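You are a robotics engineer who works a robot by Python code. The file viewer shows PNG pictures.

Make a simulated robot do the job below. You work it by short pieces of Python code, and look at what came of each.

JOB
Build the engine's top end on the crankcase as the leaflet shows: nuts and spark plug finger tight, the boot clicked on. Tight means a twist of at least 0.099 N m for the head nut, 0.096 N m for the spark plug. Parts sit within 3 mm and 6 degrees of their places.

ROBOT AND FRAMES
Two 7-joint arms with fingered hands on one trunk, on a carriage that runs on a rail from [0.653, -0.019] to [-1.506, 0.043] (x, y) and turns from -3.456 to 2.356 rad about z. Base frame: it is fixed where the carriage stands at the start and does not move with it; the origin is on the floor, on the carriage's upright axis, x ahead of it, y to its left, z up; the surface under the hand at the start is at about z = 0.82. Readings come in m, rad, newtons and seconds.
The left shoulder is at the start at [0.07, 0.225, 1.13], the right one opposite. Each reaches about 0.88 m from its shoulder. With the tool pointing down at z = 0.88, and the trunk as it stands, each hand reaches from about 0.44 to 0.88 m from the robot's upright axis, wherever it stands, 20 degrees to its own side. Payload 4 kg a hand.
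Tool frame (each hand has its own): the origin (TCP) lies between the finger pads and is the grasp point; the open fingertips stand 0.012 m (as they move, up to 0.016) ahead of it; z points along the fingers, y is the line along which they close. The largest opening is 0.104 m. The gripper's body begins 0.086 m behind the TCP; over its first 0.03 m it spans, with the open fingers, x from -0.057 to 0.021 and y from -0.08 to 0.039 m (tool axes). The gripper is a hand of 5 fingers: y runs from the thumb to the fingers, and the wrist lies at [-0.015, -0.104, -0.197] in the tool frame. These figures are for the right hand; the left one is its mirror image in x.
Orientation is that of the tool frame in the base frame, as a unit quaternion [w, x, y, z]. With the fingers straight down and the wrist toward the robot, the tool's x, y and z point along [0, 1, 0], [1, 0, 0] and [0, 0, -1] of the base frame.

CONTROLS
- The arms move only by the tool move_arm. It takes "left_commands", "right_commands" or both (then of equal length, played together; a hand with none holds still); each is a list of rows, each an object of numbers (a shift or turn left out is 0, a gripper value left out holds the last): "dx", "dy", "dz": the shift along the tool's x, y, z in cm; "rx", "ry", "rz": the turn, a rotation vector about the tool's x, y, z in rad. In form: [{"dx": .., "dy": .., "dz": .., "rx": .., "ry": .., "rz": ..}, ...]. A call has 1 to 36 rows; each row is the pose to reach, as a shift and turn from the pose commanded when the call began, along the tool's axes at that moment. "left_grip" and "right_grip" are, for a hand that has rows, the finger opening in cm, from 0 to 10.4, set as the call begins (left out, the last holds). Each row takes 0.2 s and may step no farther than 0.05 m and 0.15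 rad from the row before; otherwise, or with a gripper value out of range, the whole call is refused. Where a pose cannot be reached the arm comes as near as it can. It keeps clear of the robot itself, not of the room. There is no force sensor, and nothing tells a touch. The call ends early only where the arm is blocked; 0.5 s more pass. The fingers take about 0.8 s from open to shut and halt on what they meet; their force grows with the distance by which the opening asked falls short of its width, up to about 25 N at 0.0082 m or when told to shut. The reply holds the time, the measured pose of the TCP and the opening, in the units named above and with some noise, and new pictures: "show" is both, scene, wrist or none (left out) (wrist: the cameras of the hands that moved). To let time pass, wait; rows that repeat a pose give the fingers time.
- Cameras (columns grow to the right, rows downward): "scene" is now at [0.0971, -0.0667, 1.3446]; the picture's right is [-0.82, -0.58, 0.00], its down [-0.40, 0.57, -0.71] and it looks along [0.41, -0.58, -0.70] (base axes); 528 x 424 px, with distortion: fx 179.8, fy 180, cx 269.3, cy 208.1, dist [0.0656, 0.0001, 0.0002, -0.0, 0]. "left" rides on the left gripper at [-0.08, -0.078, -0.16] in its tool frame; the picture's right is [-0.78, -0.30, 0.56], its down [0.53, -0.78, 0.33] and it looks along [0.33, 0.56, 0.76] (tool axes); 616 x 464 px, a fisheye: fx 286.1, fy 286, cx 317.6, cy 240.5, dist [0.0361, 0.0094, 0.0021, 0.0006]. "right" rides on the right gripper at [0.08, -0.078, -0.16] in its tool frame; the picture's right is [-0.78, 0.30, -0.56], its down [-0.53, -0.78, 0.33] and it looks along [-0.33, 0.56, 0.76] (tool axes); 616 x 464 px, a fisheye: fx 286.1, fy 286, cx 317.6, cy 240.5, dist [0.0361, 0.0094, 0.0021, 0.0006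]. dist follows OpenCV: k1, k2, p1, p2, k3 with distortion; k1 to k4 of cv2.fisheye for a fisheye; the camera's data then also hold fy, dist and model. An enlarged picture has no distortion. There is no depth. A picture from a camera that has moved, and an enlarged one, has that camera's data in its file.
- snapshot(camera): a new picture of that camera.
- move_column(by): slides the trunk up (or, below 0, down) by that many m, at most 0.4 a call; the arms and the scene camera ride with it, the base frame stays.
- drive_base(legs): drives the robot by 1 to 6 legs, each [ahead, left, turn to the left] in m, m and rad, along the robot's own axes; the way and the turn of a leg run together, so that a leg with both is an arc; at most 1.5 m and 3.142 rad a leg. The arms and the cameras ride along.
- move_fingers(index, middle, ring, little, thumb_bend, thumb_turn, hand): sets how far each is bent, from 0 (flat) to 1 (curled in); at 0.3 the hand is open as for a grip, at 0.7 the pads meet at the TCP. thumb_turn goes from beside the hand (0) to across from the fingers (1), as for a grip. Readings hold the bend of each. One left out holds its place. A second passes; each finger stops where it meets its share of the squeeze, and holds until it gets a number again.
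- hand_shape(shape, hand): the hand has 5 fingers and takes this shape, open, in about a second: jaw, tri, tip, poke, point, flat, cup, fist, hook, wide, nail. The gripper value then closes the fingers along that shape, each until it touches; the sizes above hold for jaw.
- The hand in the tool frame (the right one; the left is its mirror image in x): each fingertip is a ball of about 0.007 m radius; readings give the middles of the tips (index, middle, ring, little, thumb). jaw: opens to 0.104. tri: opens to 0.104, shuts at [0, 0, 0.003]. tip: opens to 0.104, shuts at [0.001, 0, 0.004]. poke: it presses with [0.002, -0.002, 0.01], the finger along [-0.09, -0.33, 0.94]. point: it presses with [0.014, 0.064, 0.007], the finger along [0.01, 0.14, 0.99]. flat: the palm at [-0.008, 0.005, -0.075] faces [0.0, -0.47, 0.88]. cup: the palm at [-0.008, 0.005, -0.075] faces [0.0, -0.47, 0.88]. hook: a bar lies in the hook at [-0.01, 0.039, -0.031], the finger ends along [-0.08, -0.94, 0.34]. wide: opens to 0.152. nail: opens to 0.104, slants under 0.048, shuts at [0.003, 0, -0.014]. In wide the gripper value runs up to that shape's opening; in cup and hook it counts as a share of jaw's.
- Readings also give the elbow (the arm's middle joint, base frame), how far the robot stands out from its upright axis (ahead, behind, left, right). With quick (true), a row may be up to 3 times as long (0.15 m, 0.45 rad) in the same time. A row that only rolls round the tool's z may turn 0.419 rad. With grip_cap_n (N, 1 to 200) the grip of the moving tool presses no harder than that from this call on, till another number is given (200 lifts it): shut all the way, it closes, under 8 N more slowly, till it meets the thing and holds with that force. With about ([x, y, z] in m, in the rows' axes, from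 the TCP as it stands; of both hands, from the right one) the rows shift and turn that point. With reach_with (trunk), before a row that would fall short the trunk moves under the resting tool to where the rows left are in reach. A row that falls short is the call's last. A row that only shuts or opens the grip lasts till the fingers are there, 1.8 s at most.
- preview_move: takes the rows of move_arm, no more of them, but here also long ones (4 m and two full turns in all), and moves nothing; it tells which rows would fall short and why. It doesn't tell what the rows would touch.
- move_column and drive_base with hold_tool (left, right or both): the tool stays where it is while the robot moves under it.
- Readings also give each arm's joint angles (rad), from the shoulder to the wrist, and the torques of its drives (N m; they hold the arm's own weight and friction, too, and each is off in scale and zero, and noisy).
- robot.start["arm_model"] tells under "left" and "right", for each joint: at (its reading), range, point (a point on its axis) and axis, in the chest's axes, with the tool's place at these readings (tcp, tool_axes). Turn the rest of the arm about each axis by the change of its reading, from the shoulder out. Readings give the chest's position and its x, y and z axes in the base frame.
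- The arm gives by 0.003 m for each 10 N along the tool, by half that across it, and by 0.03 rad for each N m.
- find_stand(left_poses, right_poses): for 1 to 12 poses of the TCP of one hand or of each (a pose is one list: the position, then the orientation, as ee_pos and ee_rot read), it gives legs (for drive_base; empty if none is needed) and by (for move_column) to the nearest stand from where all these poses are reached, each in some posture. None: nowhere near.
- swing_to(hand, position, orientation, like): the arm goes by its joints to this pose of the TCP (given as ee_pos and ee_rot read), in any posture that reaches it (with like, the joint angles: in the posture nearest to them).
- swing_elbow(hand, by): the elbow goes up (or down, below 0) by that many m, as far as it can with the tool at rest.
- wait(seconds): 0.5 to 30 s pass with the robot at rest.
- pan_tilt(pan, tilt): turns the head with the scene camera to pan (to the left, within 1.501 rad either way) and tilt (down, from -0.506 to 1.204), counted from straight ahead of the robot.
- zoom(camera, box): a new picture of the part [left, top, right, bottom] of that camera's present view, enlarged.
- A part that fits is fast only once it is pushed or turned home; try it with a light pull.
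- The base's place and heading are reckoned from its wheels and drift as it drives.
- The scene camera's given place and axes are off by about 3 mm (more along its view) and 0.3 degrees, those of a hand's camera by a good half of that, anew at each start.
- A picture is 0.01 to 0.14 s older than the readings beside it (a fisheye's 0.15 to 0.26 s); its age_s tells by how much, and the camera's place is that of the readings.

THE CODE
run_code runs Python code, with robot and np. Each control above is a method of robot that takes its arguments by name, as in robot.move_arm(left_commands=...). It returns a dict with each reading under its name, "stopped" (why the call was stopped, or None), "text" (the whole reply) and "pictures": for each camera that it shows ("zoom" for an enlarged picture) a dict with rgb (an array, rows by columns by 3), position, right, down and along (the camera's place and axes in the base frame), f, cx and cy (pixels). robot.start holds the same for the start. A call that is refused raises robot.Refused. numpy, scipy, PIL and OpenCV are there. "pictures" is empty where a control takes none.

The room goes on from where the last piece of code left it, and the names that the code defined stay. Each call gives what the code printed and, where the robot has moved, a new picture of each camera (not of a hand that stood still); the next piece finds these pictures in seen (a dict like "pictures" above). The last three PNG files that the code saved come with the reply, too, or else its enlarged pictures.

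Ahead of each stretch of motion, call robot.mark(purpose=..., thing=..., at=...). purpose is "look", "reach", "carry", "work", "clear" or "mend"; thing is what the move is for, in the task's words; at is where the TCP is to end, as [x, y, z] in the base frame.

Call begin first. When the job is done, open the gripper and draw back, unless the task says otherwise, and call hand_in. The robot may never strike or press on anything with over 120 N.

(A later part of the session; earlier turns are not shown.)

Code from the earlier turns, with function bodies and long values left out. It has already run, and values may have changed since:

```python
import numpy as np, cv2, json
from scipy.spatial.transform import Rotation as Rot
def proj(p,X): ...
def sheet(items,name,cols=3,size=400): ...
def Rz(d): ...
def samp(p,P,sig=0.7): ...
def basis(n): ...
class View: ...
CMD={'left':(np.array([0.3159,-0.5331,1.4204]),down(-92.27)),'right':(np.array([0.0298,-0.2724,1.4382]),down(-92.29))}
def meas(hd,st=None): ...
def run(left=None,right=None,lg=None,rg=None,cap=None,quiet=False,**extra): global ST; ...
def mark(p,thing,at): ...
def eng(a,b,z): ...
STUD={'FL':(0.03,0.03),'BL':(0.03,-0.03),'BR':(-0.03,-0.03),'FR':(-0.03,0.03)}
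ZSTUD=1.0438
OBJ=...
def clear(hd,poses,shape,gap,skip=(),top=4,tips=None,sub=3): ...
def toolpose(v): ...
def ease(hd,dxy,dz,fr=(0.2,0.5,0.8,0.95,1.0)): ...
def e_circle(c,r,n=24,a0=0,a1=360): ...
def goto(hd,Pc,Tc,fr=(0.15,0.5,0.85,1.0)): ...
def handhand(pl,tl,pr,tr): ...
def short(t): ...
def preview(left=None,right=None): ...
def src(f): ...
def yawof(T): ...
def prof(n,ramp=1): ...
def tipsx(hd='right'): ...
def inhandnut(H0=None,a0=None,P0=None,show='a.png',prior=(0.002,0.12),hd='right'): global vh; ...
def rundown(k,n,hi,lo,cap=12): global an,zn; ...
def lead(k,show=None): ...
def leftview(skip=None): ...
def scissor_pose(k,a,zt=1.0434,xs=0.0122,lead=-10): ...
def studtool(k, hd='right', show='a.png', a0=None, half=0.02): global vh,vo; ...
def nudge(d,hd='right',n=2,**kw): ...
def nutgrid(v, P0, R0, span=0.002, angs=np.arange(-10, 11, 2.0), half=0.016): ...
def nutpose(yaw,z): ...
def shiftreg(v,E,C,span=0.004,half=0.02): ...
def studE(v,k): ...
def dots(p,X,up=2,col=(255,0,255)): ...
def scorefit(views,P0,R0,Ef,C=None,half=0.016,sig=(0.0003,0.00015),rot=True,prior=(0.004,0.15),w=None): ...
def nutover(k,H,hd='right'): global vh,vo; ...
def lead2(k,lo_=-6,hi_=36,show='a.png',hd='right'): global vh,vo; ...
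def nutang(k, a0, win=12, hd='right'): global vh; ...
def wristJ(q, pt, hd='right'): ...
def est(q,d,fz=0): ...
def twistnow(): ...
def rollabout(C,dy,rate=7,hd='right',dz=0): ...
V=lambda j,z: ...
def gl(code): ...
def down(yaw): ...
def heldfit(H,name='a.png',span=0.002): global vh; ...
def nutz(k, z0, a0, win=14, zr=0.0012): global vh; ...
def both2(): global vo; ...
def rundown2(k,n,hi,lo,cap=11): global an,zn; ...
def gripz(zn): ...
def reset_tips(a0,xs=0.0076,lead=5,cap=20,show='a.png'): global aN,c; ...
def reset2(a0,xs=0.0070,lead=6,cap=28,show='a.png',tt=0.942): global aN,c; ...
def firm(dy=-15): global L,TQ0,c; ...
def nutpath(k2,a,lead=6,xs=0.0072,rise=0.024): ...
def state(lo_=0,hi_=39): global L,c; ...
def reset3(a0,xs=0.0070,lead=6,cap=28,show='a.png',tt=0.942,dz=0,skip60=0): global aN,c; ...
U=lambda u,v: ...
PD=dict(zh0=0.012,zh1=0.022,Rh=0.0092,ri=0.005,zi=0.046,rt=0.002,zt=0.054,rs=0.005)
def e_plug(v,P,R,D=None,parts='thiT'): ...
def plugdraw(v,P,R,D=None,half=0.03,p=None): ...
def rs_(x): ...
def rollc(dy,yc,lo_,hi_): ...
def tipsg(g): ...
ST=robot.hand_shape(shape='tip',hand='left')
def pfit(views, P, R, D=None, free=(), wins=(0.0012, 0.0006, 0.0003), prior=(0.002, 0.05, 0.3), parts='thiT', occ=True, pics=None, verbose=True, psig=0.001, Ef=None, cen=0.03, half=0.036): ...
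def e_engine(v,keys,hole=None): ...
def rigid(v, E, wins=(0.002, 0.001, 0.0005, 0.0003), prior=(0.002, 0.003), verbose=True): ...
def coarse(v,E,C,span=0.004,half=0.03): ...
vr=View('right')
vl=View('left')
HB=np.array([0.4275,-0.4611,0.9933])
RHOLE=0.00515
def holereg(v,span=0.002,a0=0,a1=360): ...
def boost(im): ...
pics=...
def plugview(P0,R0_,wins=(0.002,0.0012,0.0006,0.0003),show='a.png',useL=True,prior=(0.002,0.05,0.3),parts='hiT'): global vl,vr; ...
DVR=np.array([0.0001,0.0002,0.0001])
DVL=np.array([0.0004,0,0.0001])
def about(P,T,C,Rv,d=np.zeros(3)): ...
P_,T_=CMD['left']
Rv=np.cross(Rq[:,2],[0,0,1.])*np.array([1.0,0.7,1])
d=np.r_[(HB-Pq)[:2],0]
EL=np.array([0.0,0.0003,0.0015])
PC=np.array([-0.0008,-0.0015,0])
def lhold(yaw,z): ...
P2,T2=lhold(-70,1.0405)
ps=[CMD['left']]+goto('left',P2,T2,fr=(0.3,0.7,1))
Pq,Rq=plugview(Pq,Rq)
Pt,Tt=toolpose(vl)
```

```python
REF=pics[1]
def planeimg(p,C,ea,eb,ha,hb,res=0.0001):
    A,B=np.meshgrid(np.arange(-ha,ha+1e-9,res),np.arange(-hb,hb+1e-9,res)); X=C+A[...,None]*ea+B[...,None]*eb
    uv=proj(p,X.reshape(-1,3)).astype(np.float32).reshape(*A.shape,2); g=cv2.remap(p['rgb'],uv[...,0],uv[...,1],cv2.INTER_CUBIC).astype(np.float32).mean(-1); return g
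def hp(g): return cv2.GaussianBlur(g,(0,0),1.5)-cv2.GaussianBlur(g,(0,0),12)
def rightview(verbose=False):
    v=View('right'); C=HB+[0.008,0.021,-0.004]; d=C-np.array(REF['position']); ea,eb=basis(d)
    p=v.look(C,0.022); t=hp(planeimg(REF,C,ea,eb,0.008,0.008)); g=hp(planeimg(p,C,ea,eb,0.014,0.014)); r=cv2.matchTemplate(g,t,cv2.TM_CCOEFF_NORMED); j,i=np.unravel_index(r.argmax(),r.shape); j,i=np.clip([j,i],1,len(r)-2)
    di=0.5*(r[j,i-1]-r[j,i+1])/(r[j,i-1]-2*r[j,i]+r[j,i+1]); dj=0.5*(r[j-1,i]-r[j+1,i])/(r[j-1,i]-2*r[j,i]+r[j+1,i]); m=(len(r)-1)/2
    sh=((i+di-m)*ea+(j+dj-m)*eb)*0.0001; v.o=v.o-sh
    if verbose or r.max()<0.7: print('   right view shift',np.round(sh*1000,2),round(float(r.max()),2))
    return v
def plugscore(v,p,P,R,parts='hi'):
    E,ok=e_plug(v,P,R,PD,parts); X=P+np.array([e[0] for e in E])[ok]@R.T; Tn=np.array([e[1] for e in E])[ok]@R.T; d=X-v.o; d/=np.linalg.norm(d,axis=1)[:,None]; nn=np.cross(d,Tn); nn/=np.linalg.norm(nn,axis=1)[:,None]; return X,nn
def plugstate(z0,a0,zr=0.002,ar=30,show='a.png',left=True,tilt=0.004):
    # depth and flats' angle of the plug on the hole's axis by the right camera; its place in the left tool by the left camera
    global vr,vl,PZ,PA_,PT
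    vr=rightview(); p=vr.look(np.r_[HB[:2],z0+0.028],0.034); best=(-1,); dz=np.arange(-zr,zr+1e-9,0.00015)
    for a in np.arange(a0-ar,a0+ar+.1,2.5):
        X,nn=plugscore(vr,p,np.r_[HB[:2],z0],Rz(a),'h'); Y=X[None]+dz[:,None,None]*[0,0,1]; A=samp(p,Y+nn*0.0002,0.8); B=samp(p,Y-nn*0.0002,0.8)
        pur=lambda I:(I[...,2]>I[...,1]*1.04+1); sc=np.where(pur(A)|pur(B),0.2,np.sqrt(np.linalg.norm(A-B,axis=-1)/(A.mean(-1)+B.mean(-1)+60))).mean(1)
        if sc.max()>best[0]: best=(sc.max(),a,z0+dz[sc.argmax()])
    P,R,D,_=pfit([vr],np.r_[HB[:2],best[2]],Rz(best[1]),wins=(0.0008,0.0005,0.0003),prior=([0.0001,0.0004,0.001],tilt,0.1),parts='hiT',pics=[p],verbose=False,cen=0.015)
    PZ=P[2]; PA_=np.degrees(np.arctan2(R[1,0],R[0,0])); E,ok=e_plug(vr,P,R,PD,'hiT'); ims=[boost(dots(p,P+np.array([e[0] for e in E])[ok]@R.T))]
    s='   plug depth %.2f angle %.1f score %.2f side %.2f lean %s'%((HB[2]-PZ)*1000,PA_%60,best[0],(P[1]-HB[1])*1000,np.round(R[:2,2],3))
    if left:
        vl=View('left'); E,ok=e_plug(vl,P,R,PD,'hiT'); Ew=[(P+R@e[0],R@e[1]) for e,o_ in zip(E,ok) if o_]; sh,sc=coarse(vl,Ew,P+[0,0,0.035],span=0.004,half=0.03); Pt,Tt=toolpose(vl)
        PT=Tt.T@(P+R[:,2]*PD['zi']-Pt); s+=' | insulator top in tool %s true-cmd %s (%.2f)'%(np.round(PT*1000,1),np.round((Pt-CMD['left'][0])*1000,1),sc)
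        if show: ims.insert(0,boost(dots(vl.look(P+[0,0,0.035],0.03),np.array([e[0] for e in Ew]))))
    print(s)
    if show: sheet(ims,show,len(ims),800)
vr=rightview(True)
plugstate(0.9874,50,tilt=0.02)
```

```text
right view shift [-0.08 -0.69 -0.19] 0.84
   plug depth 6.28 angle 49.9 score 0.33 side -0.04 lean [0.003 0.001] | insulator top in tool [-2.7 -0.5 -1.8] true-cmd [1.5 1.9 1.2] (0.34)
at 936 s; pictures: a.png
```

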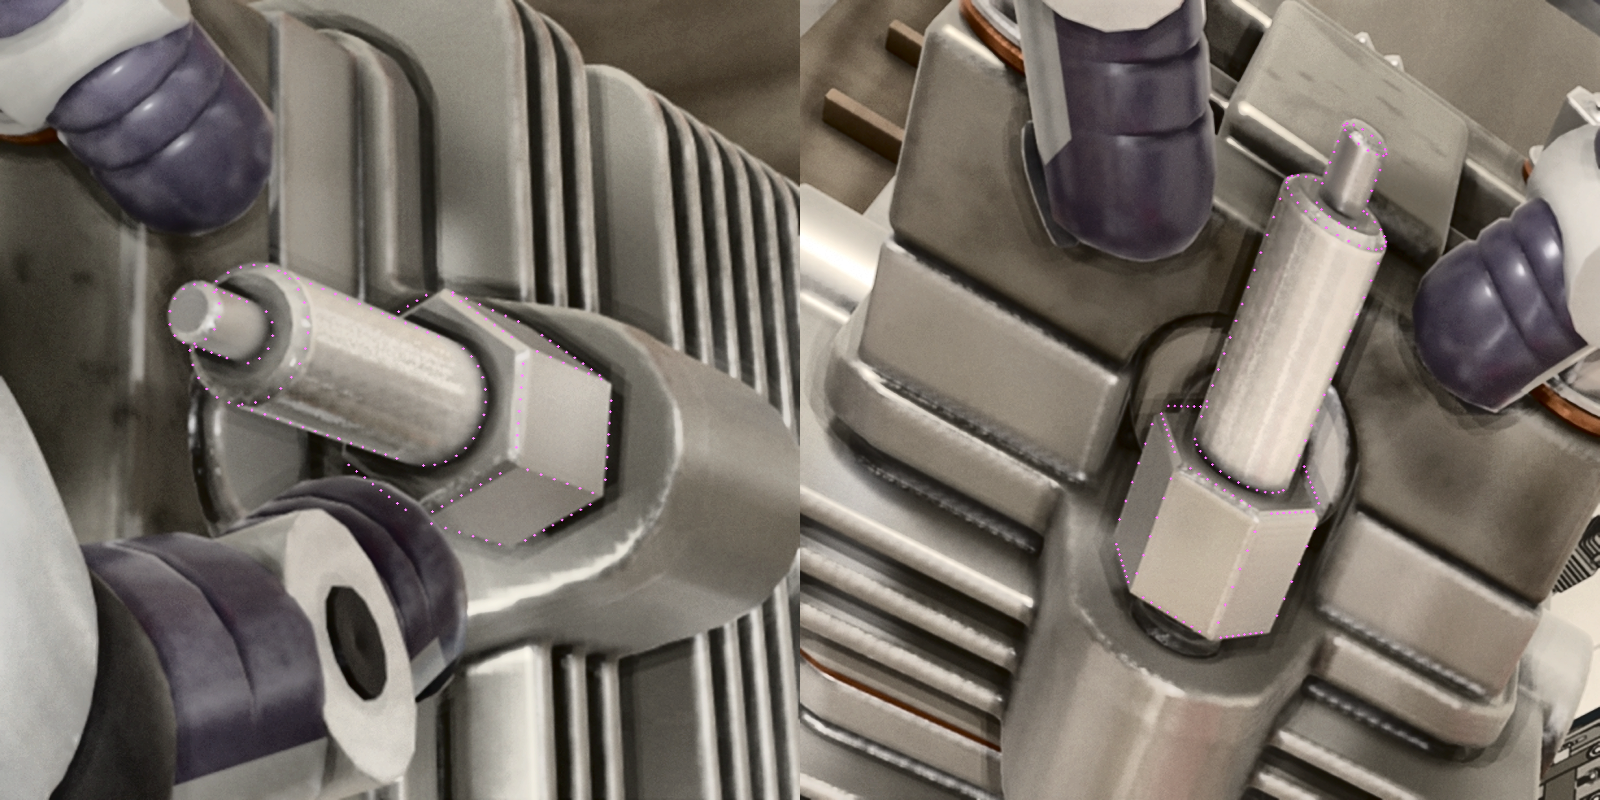

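```python
EL=np.array([0.0015,0.0014,0.0016])
P2,T2=lhold(-70,1.0395)
run(left=[(P2,T2),(P2,T2)],lg=0,cap=4,quiet=True); print(tipsx('left'),ST['left_finger_gap'])
def lroll(y1,z1,rate=20,**kw):
    y0=LY[0]; z0=CMD['left'][0][2]+EL[2]; n=max(1,int(np.ceil(abs(y1-y0)/rate))); F=prof(n+1) if n>2 else np.arange(1,n+1)/n
    ok=run(left=[lhold(y0+(y1-y0)*f,z0+(z1-z0)*f) for f in F],quiet=True,**kw); LY[0]=y1; Pm,Tm=meas('left')
    print('yaw',y1,'t',ST['t'],'gap',ST['left_finger_gap'],'tips',tipsx('left'),'hand off',np.round((Pm-CMD['left'][0])*1000,1)); return ok
LY=[-70]
lroll(-115,1.0393)
plugstate(PZ,PA_-25,zr=0.0008)
```

```text
[[-1.5, 10.5, 4.3], [1.0, -13.9, 3.1]] 0.0085
yaw -115 t 938.1 gap 0.0075 tips [[-0.5, 7.4, 3.8], [-1.3, -13.1, 3.4]] hand off [0.6 1.  2.6]
   right view shift [-0.21 -0.33 -0.38] 0.67
   plug depth 5.98 angle 24.3 score 0.38 side -0.09 lean [0.001 0.001] | insulator top in tool [ 0.3 -1.7 -1.7] true-cmd [0.4 1.6 2.9] (0.33)
at 938 s; pictures: scene, left, a.png
```

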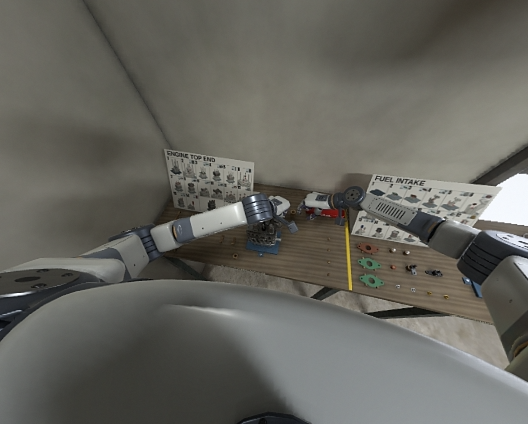

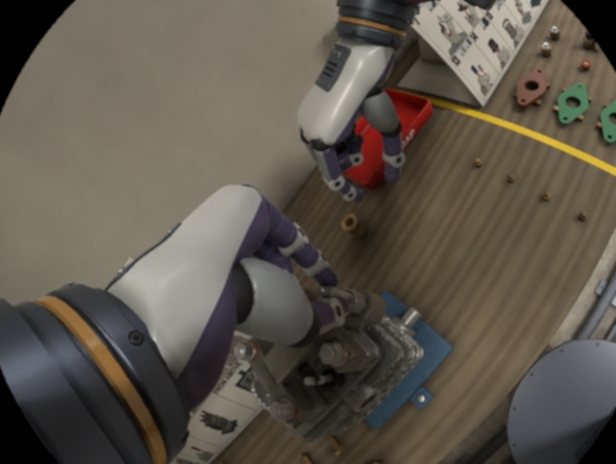

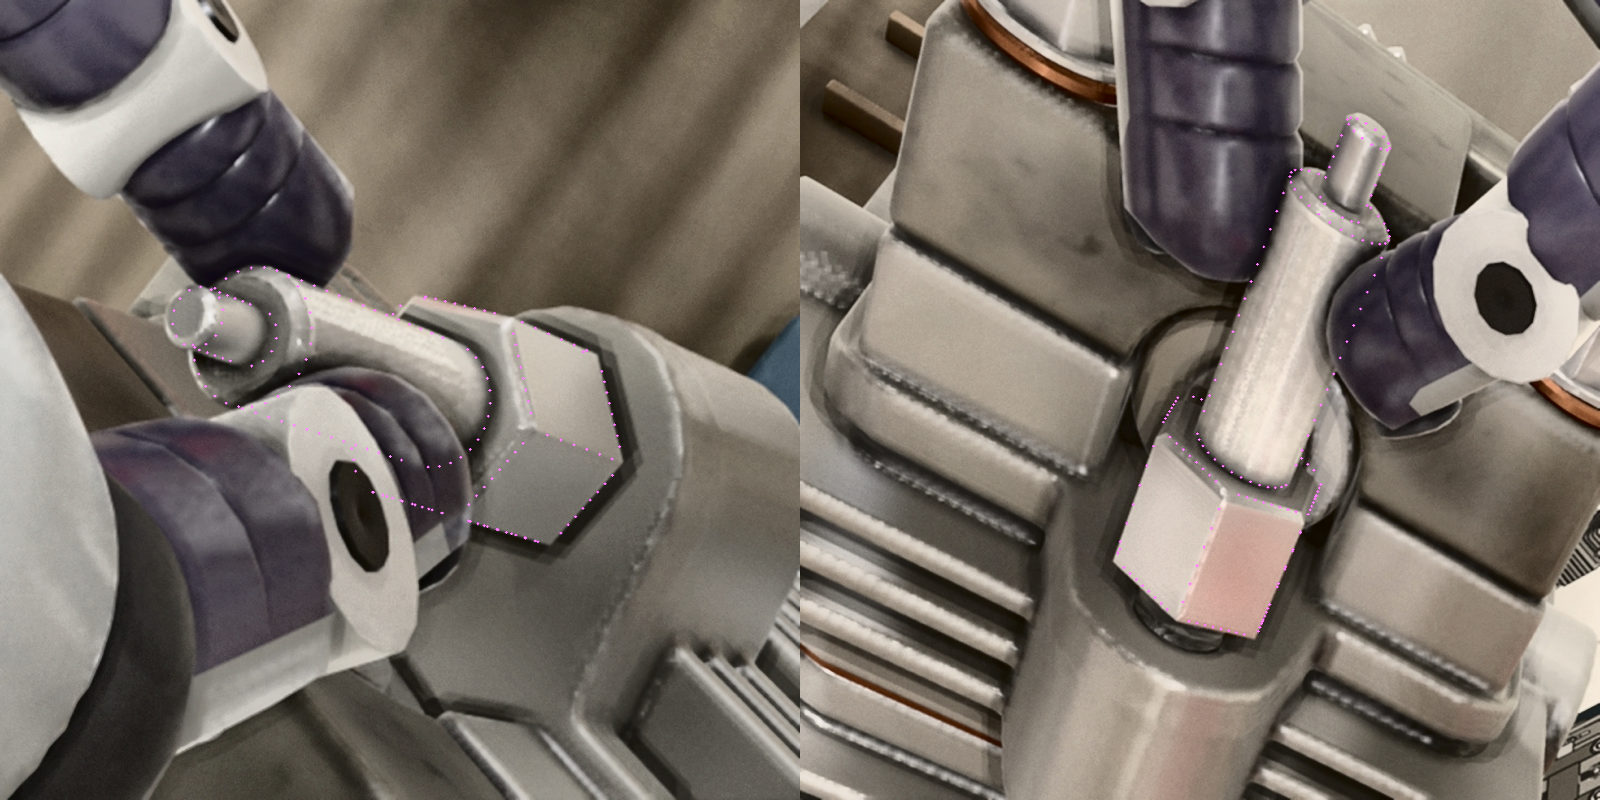

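```python
PCUM=25.6; a_prev=PA_
lroll(-280,1.0388,rate=22)
plugstate(PZ-0.0003,PA_,zr=0.0008)
```

```text
yaw -280 t 940.4 gap 0.0074 tips [[-1.5, 10.3, 4.3], [-1.3, -11.9, 3.4]] hand off [ 0.5 -2.1  1.3]
   plug depth 7.11 angle 23.6 score 0.32 side -0.12 lean [0.032 0.002] | insulator top in tool [-2.6 -1.3 -3.3] true-cmd [0.9 1.5 0.7] (0.27)
at 940 s; pictures: scene, left, a.png
```

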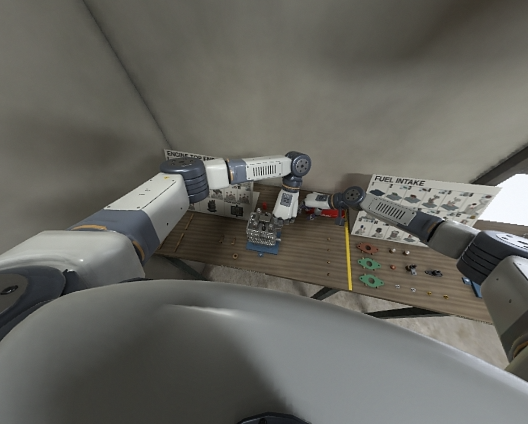

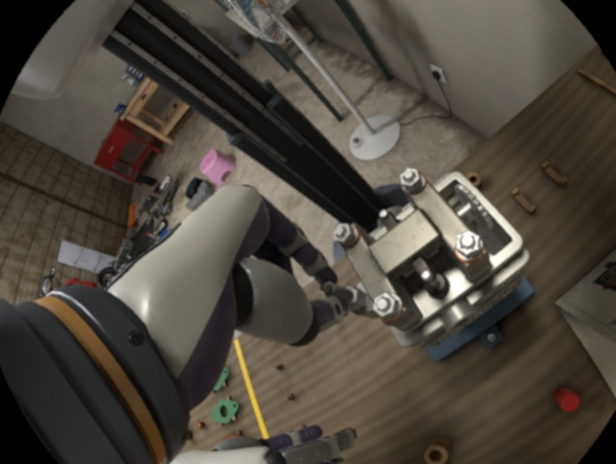

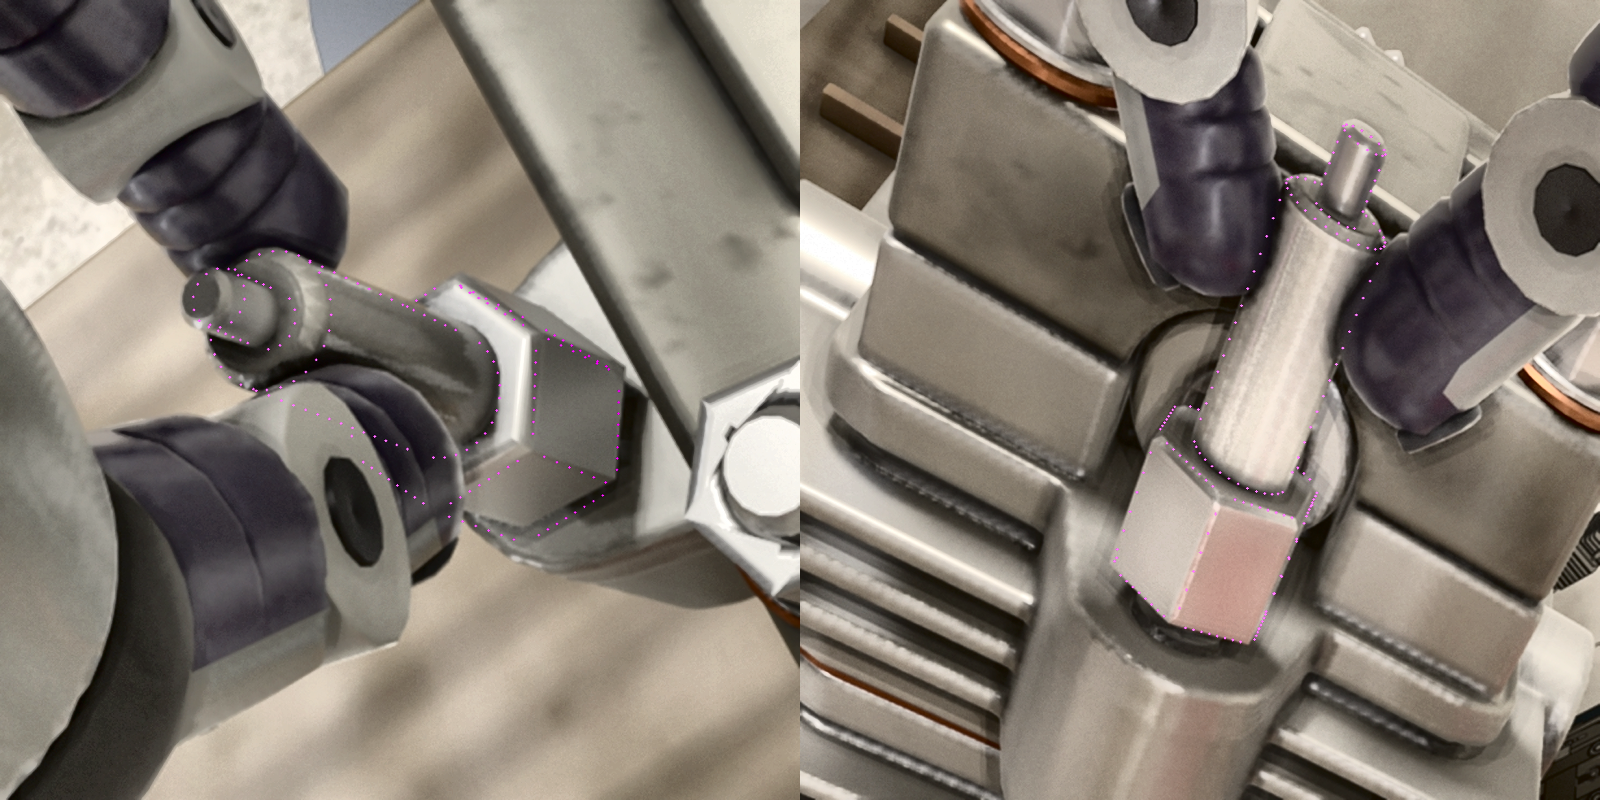

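```python
import inspect
plugstate(PZ,PA_,show=True) if False else None
```

```text
(z0, a0, zr=0.002, ar=30, show='a.png', left=True, tilt=0.004)
at 940 s; pictures: none, as the robot has not moved
```

```python
def lrewind(y1,z1,up=0.006,lg=2.2,rate=22):
    y0=LY[0]; z0=CMD['left'][0][2]+EL[2]; zt=max(z0,z1,1.0385)+up; n=int(np.ceil(abs(y1-y0)/rate))+1; F=prof(n+1)
    ps=[lhold(y0,z0+0.0005),lhold(y0+3,z0+(zt-z0)*0.5)]
    for f in F:
        y=y0+3+(y1-y0-3)*f; ps.append(lhold(y,zt if y<-115 else zt+(z1-zt)*np.clip((y+115)/(y1+115),0,1)))
    st=max(abs(yawof(a[1].T@b[1]@down(0))-yawof(down(0))) for a,b in zip(ps,ps[1:])) if False else max(Rot.from_matrix(a[1].T@b[1]).magnitude() for a,b in zip(ps,ps[1:]))
    return ps,st
ps,st=lrewind(-65,1.0382)
print(len(ps),st,clear('left',ps,'tip',0.022,tips=tipsg(0.022)))
print(short(preview(left=ps)))
print([ (round(yawof(p[1])),round(p[0][2]+EL[2],4)) for p in ps])
print(OBJ.keys())
```

```text
14 0.3363725467479988 [(4.5, 'railR', 'thumb'), (6.2, 'nutBR', 'f0'), (9.8, 'studBR', 'f0'), (10.1, 'nutFR', 'thumb')]
every row is in reach
[(80, np.float64(1.0393)), (83, np.float64(1.0418)), (93, np.float64(1.0448)), (112, np.float64(1.0448)), (131, np.float64(1.0448)), (150, np.float64(1.0448)), (170, np.float64(1.0448)), (-171, np.float64(1.0448)), (-152, np.float64(1.0448)), (-132, np.float64(1.0448)), (-113, np.float64(1.0446)), (-94, np.float64(1.042)), (-75, np.float64(1.0395)), (-65, np.float64(1.0382))]
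dict_keys(['table', 'wall', 'backwall', 'base', 'case', 'crank', 'holder', 'plug', 'guidehold', 'boot', 'tray', 'bat1', 'bat2', 'bat3', 'studFL', 'studBL', 'studBR', 'studFR', 'peg0', 'peg1', 'peg2', 'peg3', 'leaflet', 'leaflet2', 'cylinder', 'cyltop', 'guide', 'head', 'headtop', 'boss', 'headport', 'pedFL', 'pedBL', 'pedBR', 'pedFR', 'cam', 'sprocket', 'railL', 'railR', 'bridge', 'adjust', 'nutFL', 'nutBR', 'nutFR', 'nutBL'])
at 940 s; pictures: scene
```

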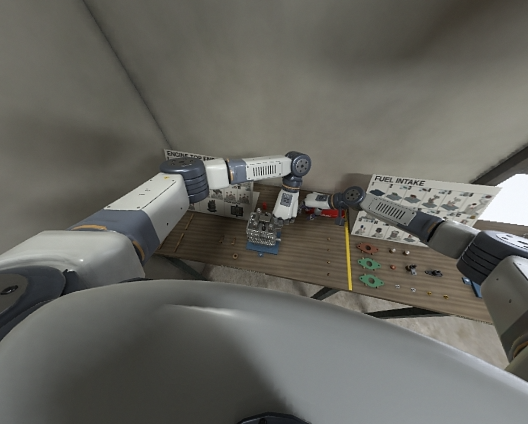

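```python
mark('reach','spark plug',ps[-1][0]+EL)
try:
    ok=run(left=ps,lg=2.2,cap=200,quiet=True); LY[0]=-65
    print(ST['t'],ST['left_finger_gap'],tipsx('left'))
    plugstate(PZ,PA_)
except robot.Refused as e: print('refused',e)
```

```text
refused row 3 steps farther than a row can; nothing moved
at 940 s; pictures: scene
```

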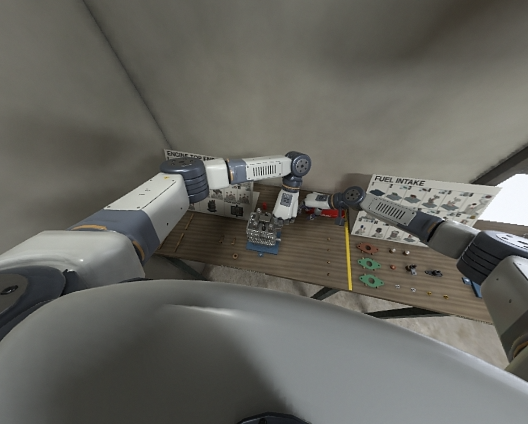

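```python
def lrewind(y1,z1,zt=1.0435,rate=22):
    y0=LY[0]; z0=CMD['left'][0][2]+EL[2]; ps=[lhold(y0,z0+0.0003),lhold(y0+3,z0+min(0.0025,(zt-z0)*0.45))]; z=ps[-1][0][2]+EL[2]
    if zt-z>0.0026: z=zt-0.0013; ps.append(lhold(y0+11,z)); ya=y0+11
    else: ya=y0+3
    n=int(np.ceil(abs(y1-ya)/rate))+1; F=prof(n+1)
    for i,f in enumerate(F):
        left_=len(F)-1-i; z=min(zt,z+0.0013,z1+0.0013*left_) if i<len(F)-1 else z1; ps.append(lhold(ya+(y1-ya)*f,z))
    return ps
ps=lrewind(-65,1.0382)
print([(round(np.degrees(Rot.from_matrix(a[1].T@b[1]).magnitude())),round(np.linalg.norm(a[0]-b[0])*1000,1),round(b[0][2]+EL[2],4)) for a,b in zip([CMD['left']]+ps,ps)])
c=clear('left',ps,'tip',0.022,tips=tipsg(0.022)); print(c)
if c[0][0]>2.5:
    mark('reach','spark plug',ps[-1][0]+EL)
    ok=run(left=ps,lg=2.2,cap=200,quiet=True); LY[0]=-65
    print(ST['t'],ST['left_finger_gap'],tipsx('left'))
    plugstate(PZ,PA_)
```

```text
[(0, np.float64(0.3), np.float64(1.0391)), (3, np.float64(1.8), np.float64(1.0409)), (10, np.float64(1.3), np.float64(1.0422)), (19, np.float64(1.4), np.float64(1.0435)), (19, np.float64(0.6), np.float64(1.0435)), (19, np.float64(0.6), np.float64(1.0435)), (19, np.float64(0.6), np.float64(1.0435)), (19, np.float64(0.6), np.float64(1.0435)), (19, np.float64(0.6), np.float64(1.0435)), (19, np.float64(0.6), np.float64(1.0434)), (19, np.float64(1.4), np.float64(1.0421)), (19, np.float64(1.4), np.float64(1.0408)), (19, np.float64(1.4), np.float64(1.0395)), (10, np.float64(1.3), np.float64(1.0382))]
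[(3.3, 'railR', 'thumb'), (6.2, 'nutBR', 'f0'), (9.8, 'nutFR', 'thumb'), (9.8, 'studBR', 'f0')]
944.3 0.0228 [[0.2, 18.0, 4.4], [0.1, -19.6, 2.9]]
   plug depth 6.88 angle 19.2 score 0.32 side -0.04 lean [0.002 0.   ] | insulator top in tool [ 1.7 -2.7 -3.1] true-cmd [-0.2 -0.7  1.7] (0.32)
at 944 s; pictures: scene, left, a.png
```

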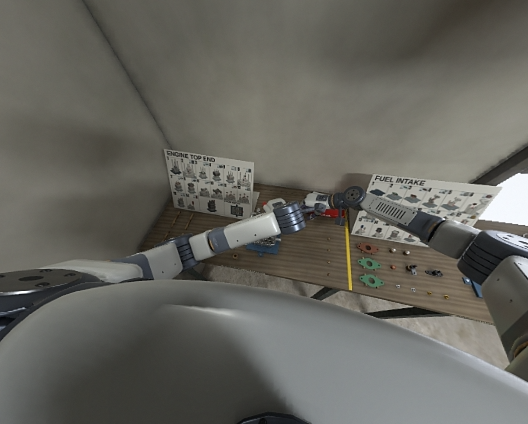

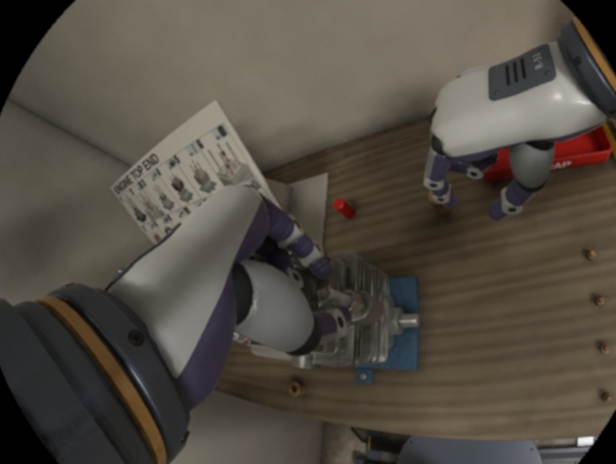

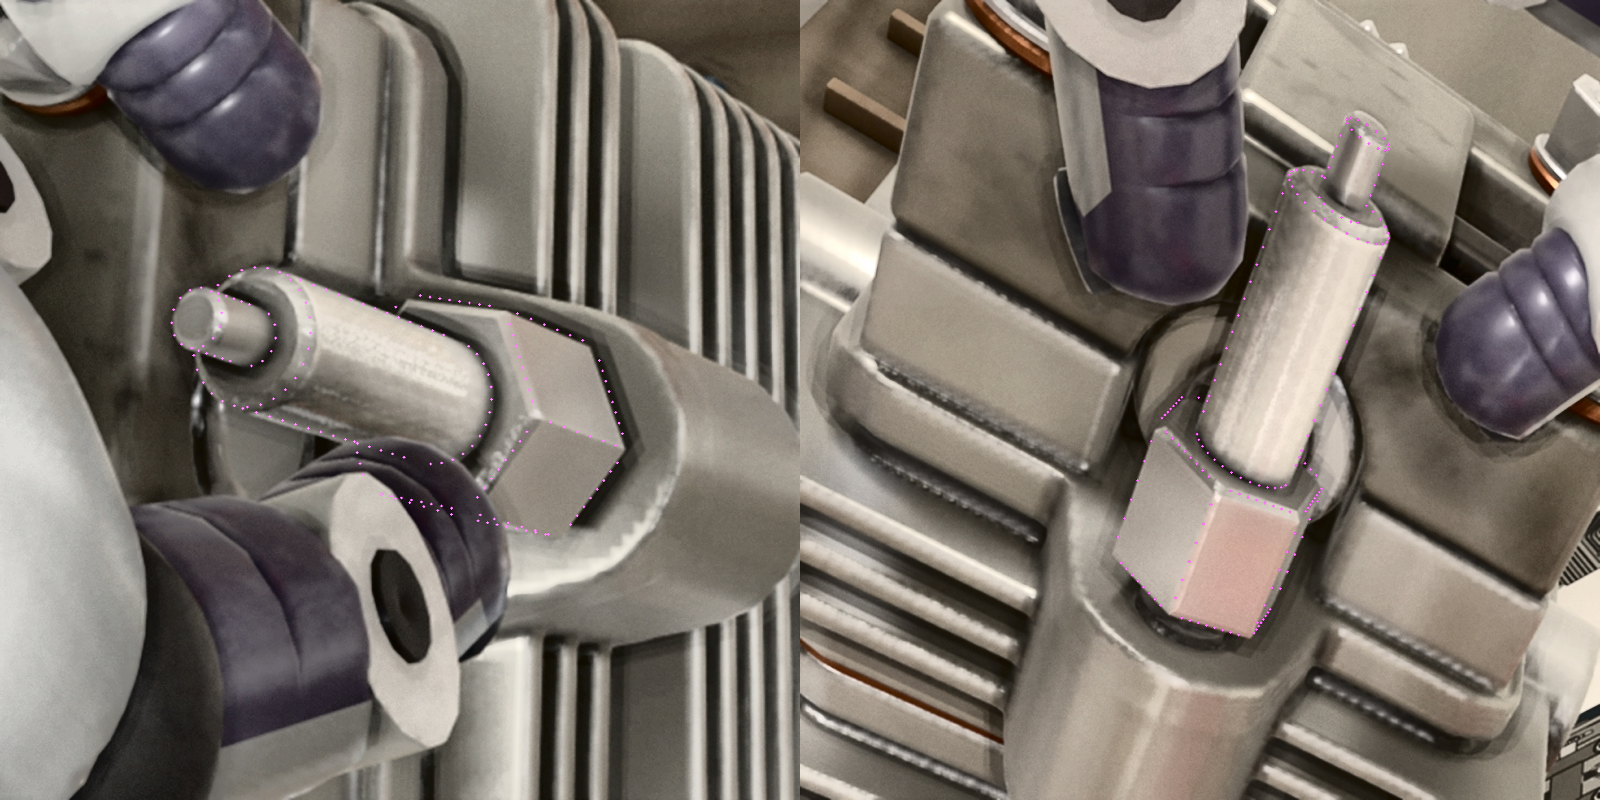

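```python
LOG=[(HB[2]-PZ,PA_%60)]
def lstroke(y1=-285,dz=-0.0006,cap=4.5,corr=None,rate=20):
    P,T=CMD['left']; y0=LY[0]; z0=P[2]+EL[2]; d=np.zeros(3) if corr is None else T@np.r_[corr,0]
    mark('work','spark plug',lhold(y1,z0+dz)[0]+EL)
    run(left=[(P+d*0.6,T),(P+d,T),(P+d,T),(P+d,T)],lg=0,cap=cap,quiet=True); print('closed',ST['t'],ST['left_finger_gap'],tipsx('left'))
    return d,z0
def lturn(d,z0,y1=-285,dz=-0.0006,rate=20):
    y0=LY[0]; n=int(np.ceil(abs(y1-y0)/rate))+1; F=prof(n+1); ps=[]
    for f in F:
        P,T=lhold(y0+(y1-y0)*f,z0+dz*f); ps.append((P+d*max(0,1-2.5*f),T))
    ok=run(left=ps,quiet=True); LY[0]=y1; print('turned',ST['t'],ST['left_finger_gap'],tipsx('left')); return ok
d,z0=lstroke(corr=np.array([0.0013,-0.0010]))
if ST['left_finger_gap']<0.0115:
    lturn(d,z0); plugstate(PZ-0.0006,PA_); LOG.append((HB[2]-PZ,PA_%60))
```

```text
closed 946.4 0.0055 [[0.1, 9.2, 4.4], [0.3, -11.3, 3.5]]
turned 949.4 0.0055 [[0.1, 9.2, 4.4], [-0.5, -11.9, 2.1]]
   plug depth 7.21 angle 5.3 score 0.34 side 0.08 lean [-0.     0.001] | insulator top in tool [-0.7 -0.8 -3.1] true-cmd [0.8 0.8 2. ] (0.29)
at 949 s; pictures: scene, left, a.png
```

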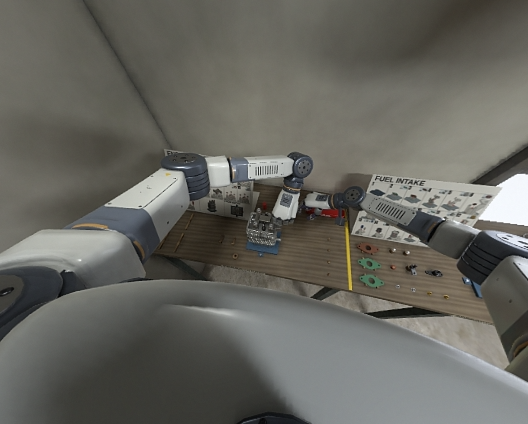

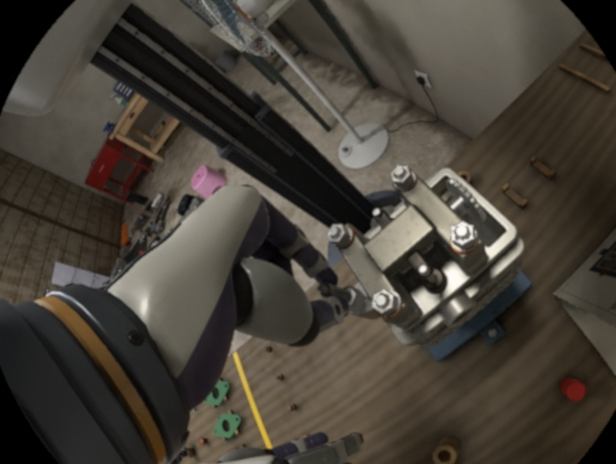

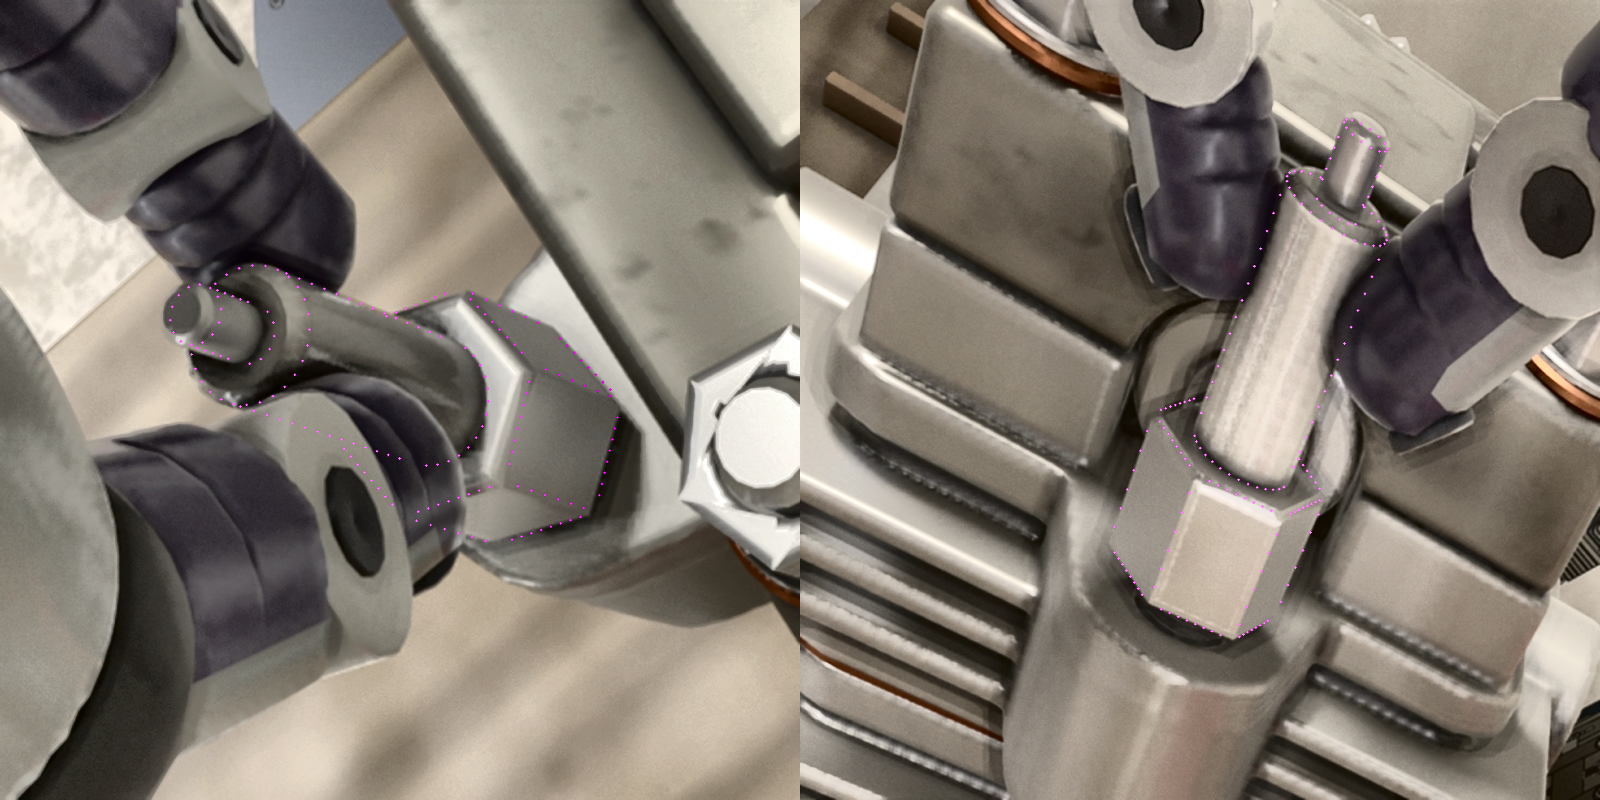

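```python
for yy in (-300,-315,-330,-340):
    ps=[lhold(y,1.038) for y in np.linspace(-285,yy,5)[1:]]
    print(yy,short(preview(left=ps)),clear('left',ps,'tip',0.022,tips=tipsg(0.007),top=2),handhand(ps[-1],tipsg(0.02),CMD['right'],np.array(ST['right_fingertips'])))
for yy in (-60,-50,-40):
    ps=[lhold(y,1.038) for y in np.linspace(-285,yy,13)[1:]]
    print(yy,short(preview(left=ps)),clear('left',ps[-2:],'tip',0.022,tips=tipsg(0.022),top=2),handhand(ps[-1],tipsg(0.02),CMD['right'],np.array(ST['right_fingertips'])))
print(ST['text'])
print([j['range'] for j in robot.start['arm_model']['left']['joints']] if 'joints' in robot.start['arm_model']['left'] else robot.start['arm_model']['left'])
```

```text
-300 every row is in reach [(8.2, 'railR', 'f0'), (9.9, 'nutFR', 'f0')] (np.float64(85.2), 'thumb', 'f0')
-315 every row is in reach [(5.7, 'railR', 'f0'), (9.5, 'nutFR', 'f0')] (np.float64(83.7), 'thumb', 'f0')
-330 every row is in reach [(3.7, 'railR', 'f0'), (9.5, 'nutFR', 'f0')] (np.float64(76.9), 'wrist', 'camera')
-340 every row is in reach [(2.8, 'railR', 'f0'), (9.6, 'nutFR', 'f0')] (np.float64(71.1), 'wrist', 'camera')
-60 every row is in reach [(3.4, 'railR', 'f0'), (5.0, 'nutBR', 'f0')] (np.float64(66.9), 'camera', 'camera')
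-50 every row is in reach [(0.8, 'railR', 'f0'), (3.4, 'nutBR', 'f0')] (np.float64(64.1), 'camera', 'camera')
-40 every row is in reach [(-1.3, 'railR', 'f0'), (3.3, 'nutBR', 'f0')] (np.float64(66.6), 'camera', 'camera')
t: 949.4
left_ee_pos: [0.4273, -0.4611, 1.0375]
left_ee_rot: [0.0, 0.128, 0.992, -0.001]
left_finger_gap: 0.0055
left_shape: tip
left_bend: [0.68, 0.99, 1.0, 1.0, 0.67, 1.0]
left_fingertips: [[0.0001, 0.0092, 0.0044], [0.0085, -0.0025, -0.0561], [0.0259, -0.0058, -0.0624], [0.0369, -0.0059, -0.0689], [-0.0005, -0.0119, 0.0021]]
left_joint angles: [1.164, 0.195, -1.566, 1.23, 1.696, -1.805, -2.283]
left_joint torques: [14.84, -3.9, 5.64, 2.49, 0.7, -0.15, -0.22]
left_elbow: [0.6587, -0.4036, 1.3033]
right_ee_pos: [0.3254, -0.5501, 0.9652]
right_ee_rot: [0.07, 0.802, 0.585, 0.097]
right_finger_gap: 0.0279
right_shape: fingers
right_bend: [0.59, 0.93, 0.95, 0.96, 0.61, 0.96]
right_fingertips: [[0.0055, 0.0199, 0.0052], [-0.0074, -0.0031, -0.0478], [-0.0242, -0.0068, -0.0563], [-0.0359, -0.0088, -0.0623], [0.0085, -0.0219, 0.0038]]
right_joint angles: [0.963, 0.578, -1.538, 1.281, 2.068, -0.56, -1.143]
right_joint torques: [18.74, 2.41, 4.85, 2.68, 0.4, 0.28, 0.05]
right_elbow: [-0.0039, -0.3091, 1.2723]
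left joints allow a turn about the tool's z of: [1.047, -4.014]
trunk travel left (down, up): [-0.933, 0.007]
robot x, y, heading: [0.4042, -0.0133, -1.607]
stands out: [0.608, 0.228, 0.474, 2.128]
chest position: [0.3993, -0.0115, 1.4377]
chest axes: [[-0.0387, -0.9993, 0.0002], [0.9993, -0.0387, -0.0001], [0.0002, 0.0002, 1.0]]
head pan, tilt: [0.201, 1.002]
{'at': [1.98549, 0.08552, -1.19398, 1.40708, 1.27409, -1.87396, 1.23342], 'range': [[-1.15192, 2.96706], [-0.40143, 2.56563], [-2.56563, 2.56563], [0.03491, 2.51327], [-2.86234, 2.86234], [-2.00713, 2.00713], [-3.00197, 3.00197]], 'point': [[0.07, 0.155, 0.0], [0.07, 0.225, 0.0], [0.163, 0.2337, 0.041], [0.3785, 0.2355, 0.1439], [0.4043, 0.148, 0.1945], [0.4204, -0.0478, 0.2879], [0.4535, -0.0478, 0.244]], 'axis': [[0.0, -1.0, 0.0], [-0.4029, 0.0, 0.9152], [-0.9119, -0.0855, -0.4015], [0.4035, -0.3665, -0.8384], [-0.0741, 0.9002, -0.4292], [-0.7542, -0.3321, -0.5664], [-0.6006, 0.0002, 0.7996]], 'slides': [False, False, False, False, False, False, False], 'tcp': [0.5246, -0.0629, 0.0905], 'tool_axes': [[-0.0008, 1.0, -0.0008], [1.0, 0.0008, -0.0016], [-0.0016, -0.0008, -1.0]]}
at 949 s; pictures: scene
```

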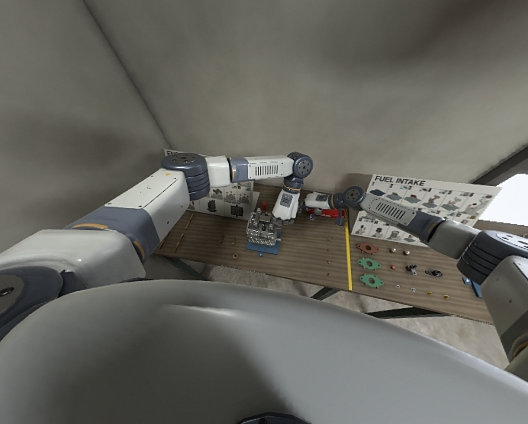

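```python
def lcycle(z1,ya=-62,yb=-312,cap=6,lg=2.0,zt=1.0432,corr=(0.0011,-0.0009),rate=23,dz=-0.0005,show='a.png',mid=False):
    ps=lrewind(ya,z1,zt,rate=23); P,T=ps[-1]; d=T@np.r_[corr,0]
    ps[-1]=(P+d*0.4,T); ps[-1]=ps[-1] if np.linalg.norm(ps[-1][0]-ps[-2][0])<0.00145 or Rot.from_matrix(ps[-2][1].T@T).magnitude()<0.149 else (P,T)
    c=clear('left',ps[1:],'tip',lg/100,tips=tipsg(lg/100),top=1)
    if c[0][0]<1.0: print('too close',c); return False
    mark('reach','spark plug',P+EL)
    if not run(left=ps,lg=lg,cap=200,quiet=True): return False
    LY[0]=ya
    if mid: plugstate(PZ,PA_,show=None,ar=10,zr=0.0006)
    mark('work','spark plug',lhold(yb,z1+dz)[0]+EL)
    if not run(left=[(P+d*0.7,T),(P+d,T),(P+d,T)],lg=0,cap=cap,quiet=True): return False
    g0=ST['left_finger_gap']; t0=ST['t']
    if not 0.002<g0<0.0125: print('odd grip',g0,tipsx('left')); return False
    if not lturn(d,z1,yb,dz,rate): return False
    a0=PA_; z0=PZ; plugstate(PZ-0.0005,PA_,zr=0.0009,show=show); LOG.append((HB[2]-PZ,PA_%60)); print('   clear',c,'gap0',g0,'dur',round(ST['t']-t0,1),'advance %.2f turned %.1f mod 60'%((z0-PZ)*1000,(a0-PA_)%60)); return True
lcycle(1.0378,mid=True)
```

```text
plug depth 6.73 angle 2.0 score 0.34 side 0.07 lean [-0.001  0.001] | insulator top in tool [ 0.5 -2.2 -3.8] true-cmd [-0.7  0.3  1.6] (0.36)
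turned 959.8 0.0032 [[-2.1, 9.8, 4.0], [0.3, -11.6, 2.7]]
   plug depth 8.16 angle 4.9 score 0.35 side -0.05 lean [0.001 0.006] | insulator top in tool [ 0.1  0.  -2.1] true-cmd [ 1.1 -0.   2.3] (0.32)
   clear [(3.5, 'railR', 'thumb')] gap0 0.0046 dur 3.2 advance 1.43 turned 57.1 mod 60
at 960 s; pictures: scene, left, a.png
```

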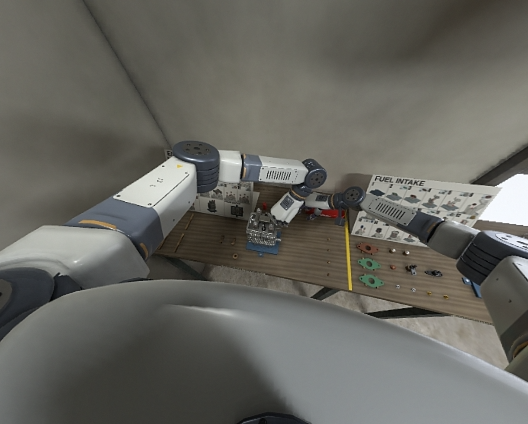

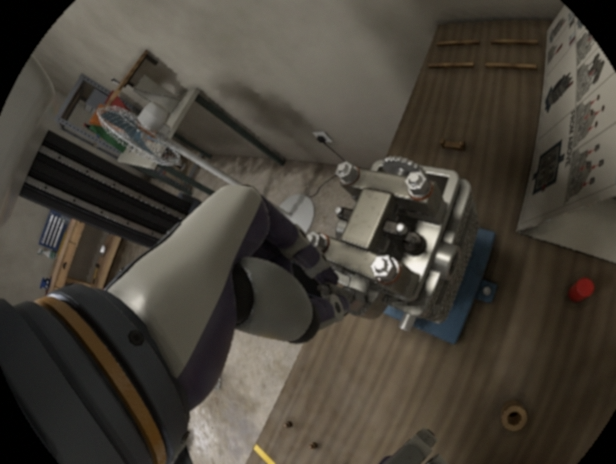

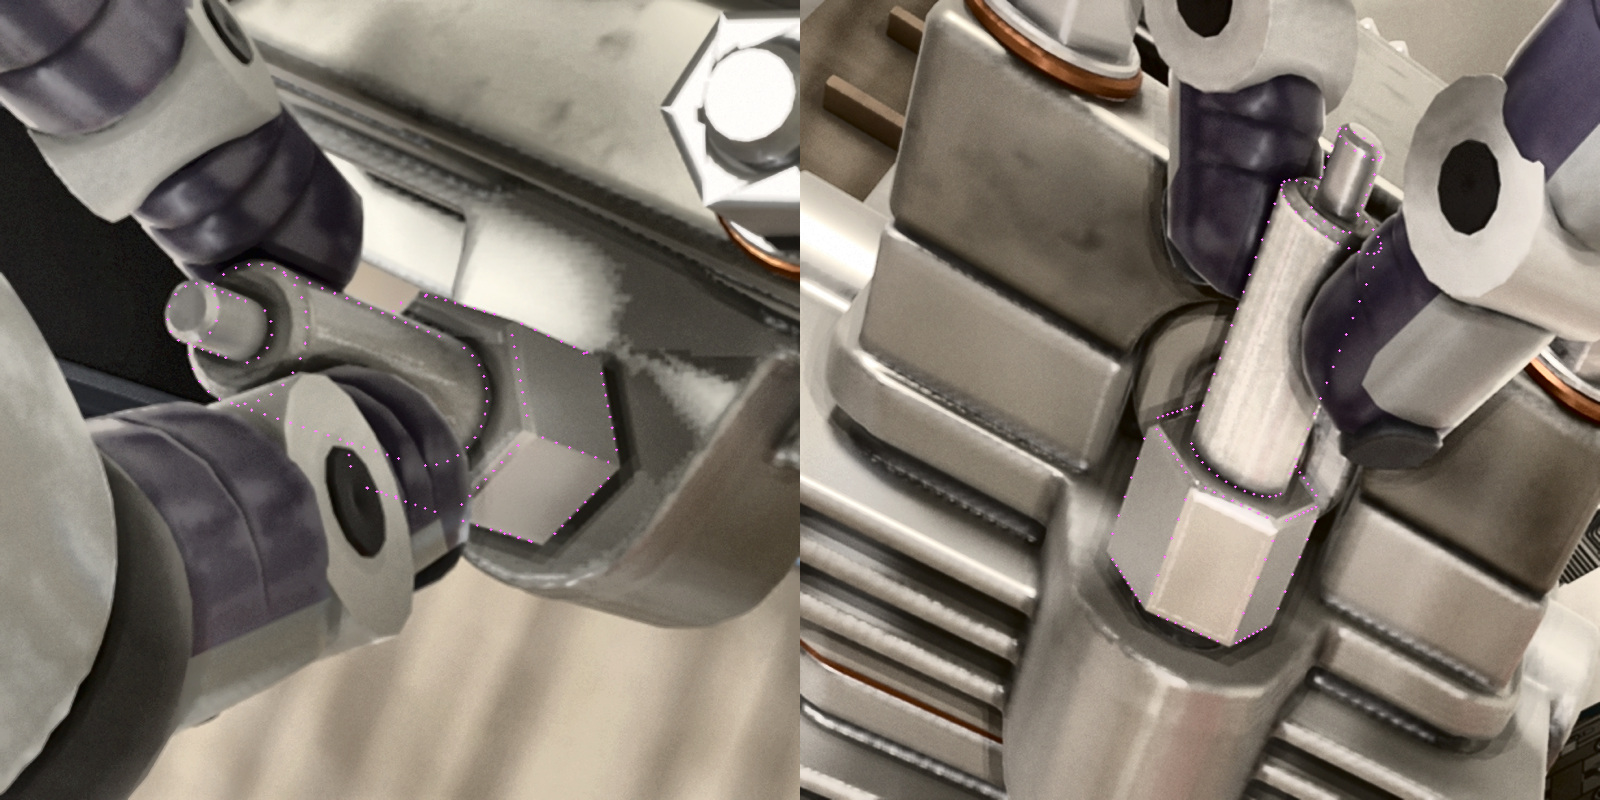

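```python
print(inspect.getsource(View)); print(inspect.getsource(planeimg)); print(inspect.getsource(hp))
for i in range(4):
    vr=rightview(True); plugstate(PZ,PA_,zr=0.0009,ar=8,show=None,left=False)
```

```text
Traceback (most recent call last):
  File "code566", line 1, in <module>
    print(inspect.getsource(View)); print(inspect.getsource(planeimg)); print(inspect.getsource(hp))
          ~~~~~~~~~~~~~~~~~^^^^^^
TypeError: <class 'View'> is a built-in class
at 960 s; pictures: none, as the robot has not moved
```

```python
for i in range(4):
    vr=rightview(True); plugstate(PZ,PA_,zr=0.0009,ar=8,show=None,left=False)
```

```text
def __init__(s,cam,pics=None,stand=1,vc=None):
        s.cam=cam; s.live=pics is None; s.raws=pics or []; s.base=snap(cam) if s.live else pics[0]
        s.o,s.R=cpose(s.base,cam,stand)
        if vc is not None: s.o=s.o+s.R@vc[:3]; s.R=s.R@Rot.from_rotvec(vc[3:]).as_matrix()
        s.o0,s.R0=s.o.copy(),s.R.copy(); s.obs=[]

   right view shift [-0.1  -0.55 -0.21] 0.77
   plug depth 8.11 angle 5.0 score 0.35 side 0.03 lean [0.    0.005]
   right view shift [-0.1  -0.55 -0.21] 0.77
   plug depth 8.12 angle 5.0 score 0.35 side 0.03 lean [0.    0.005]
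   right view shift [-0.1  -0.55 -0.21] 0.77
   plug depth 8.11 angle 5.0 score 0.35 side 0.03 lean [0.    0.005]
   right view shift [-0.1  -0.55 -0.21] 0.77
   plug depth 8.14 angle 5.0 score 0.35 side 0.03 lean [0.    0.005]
at 960 s; pictures: 10131_zoom.png, 10133_zoom.png, 10134_zoom.png
```

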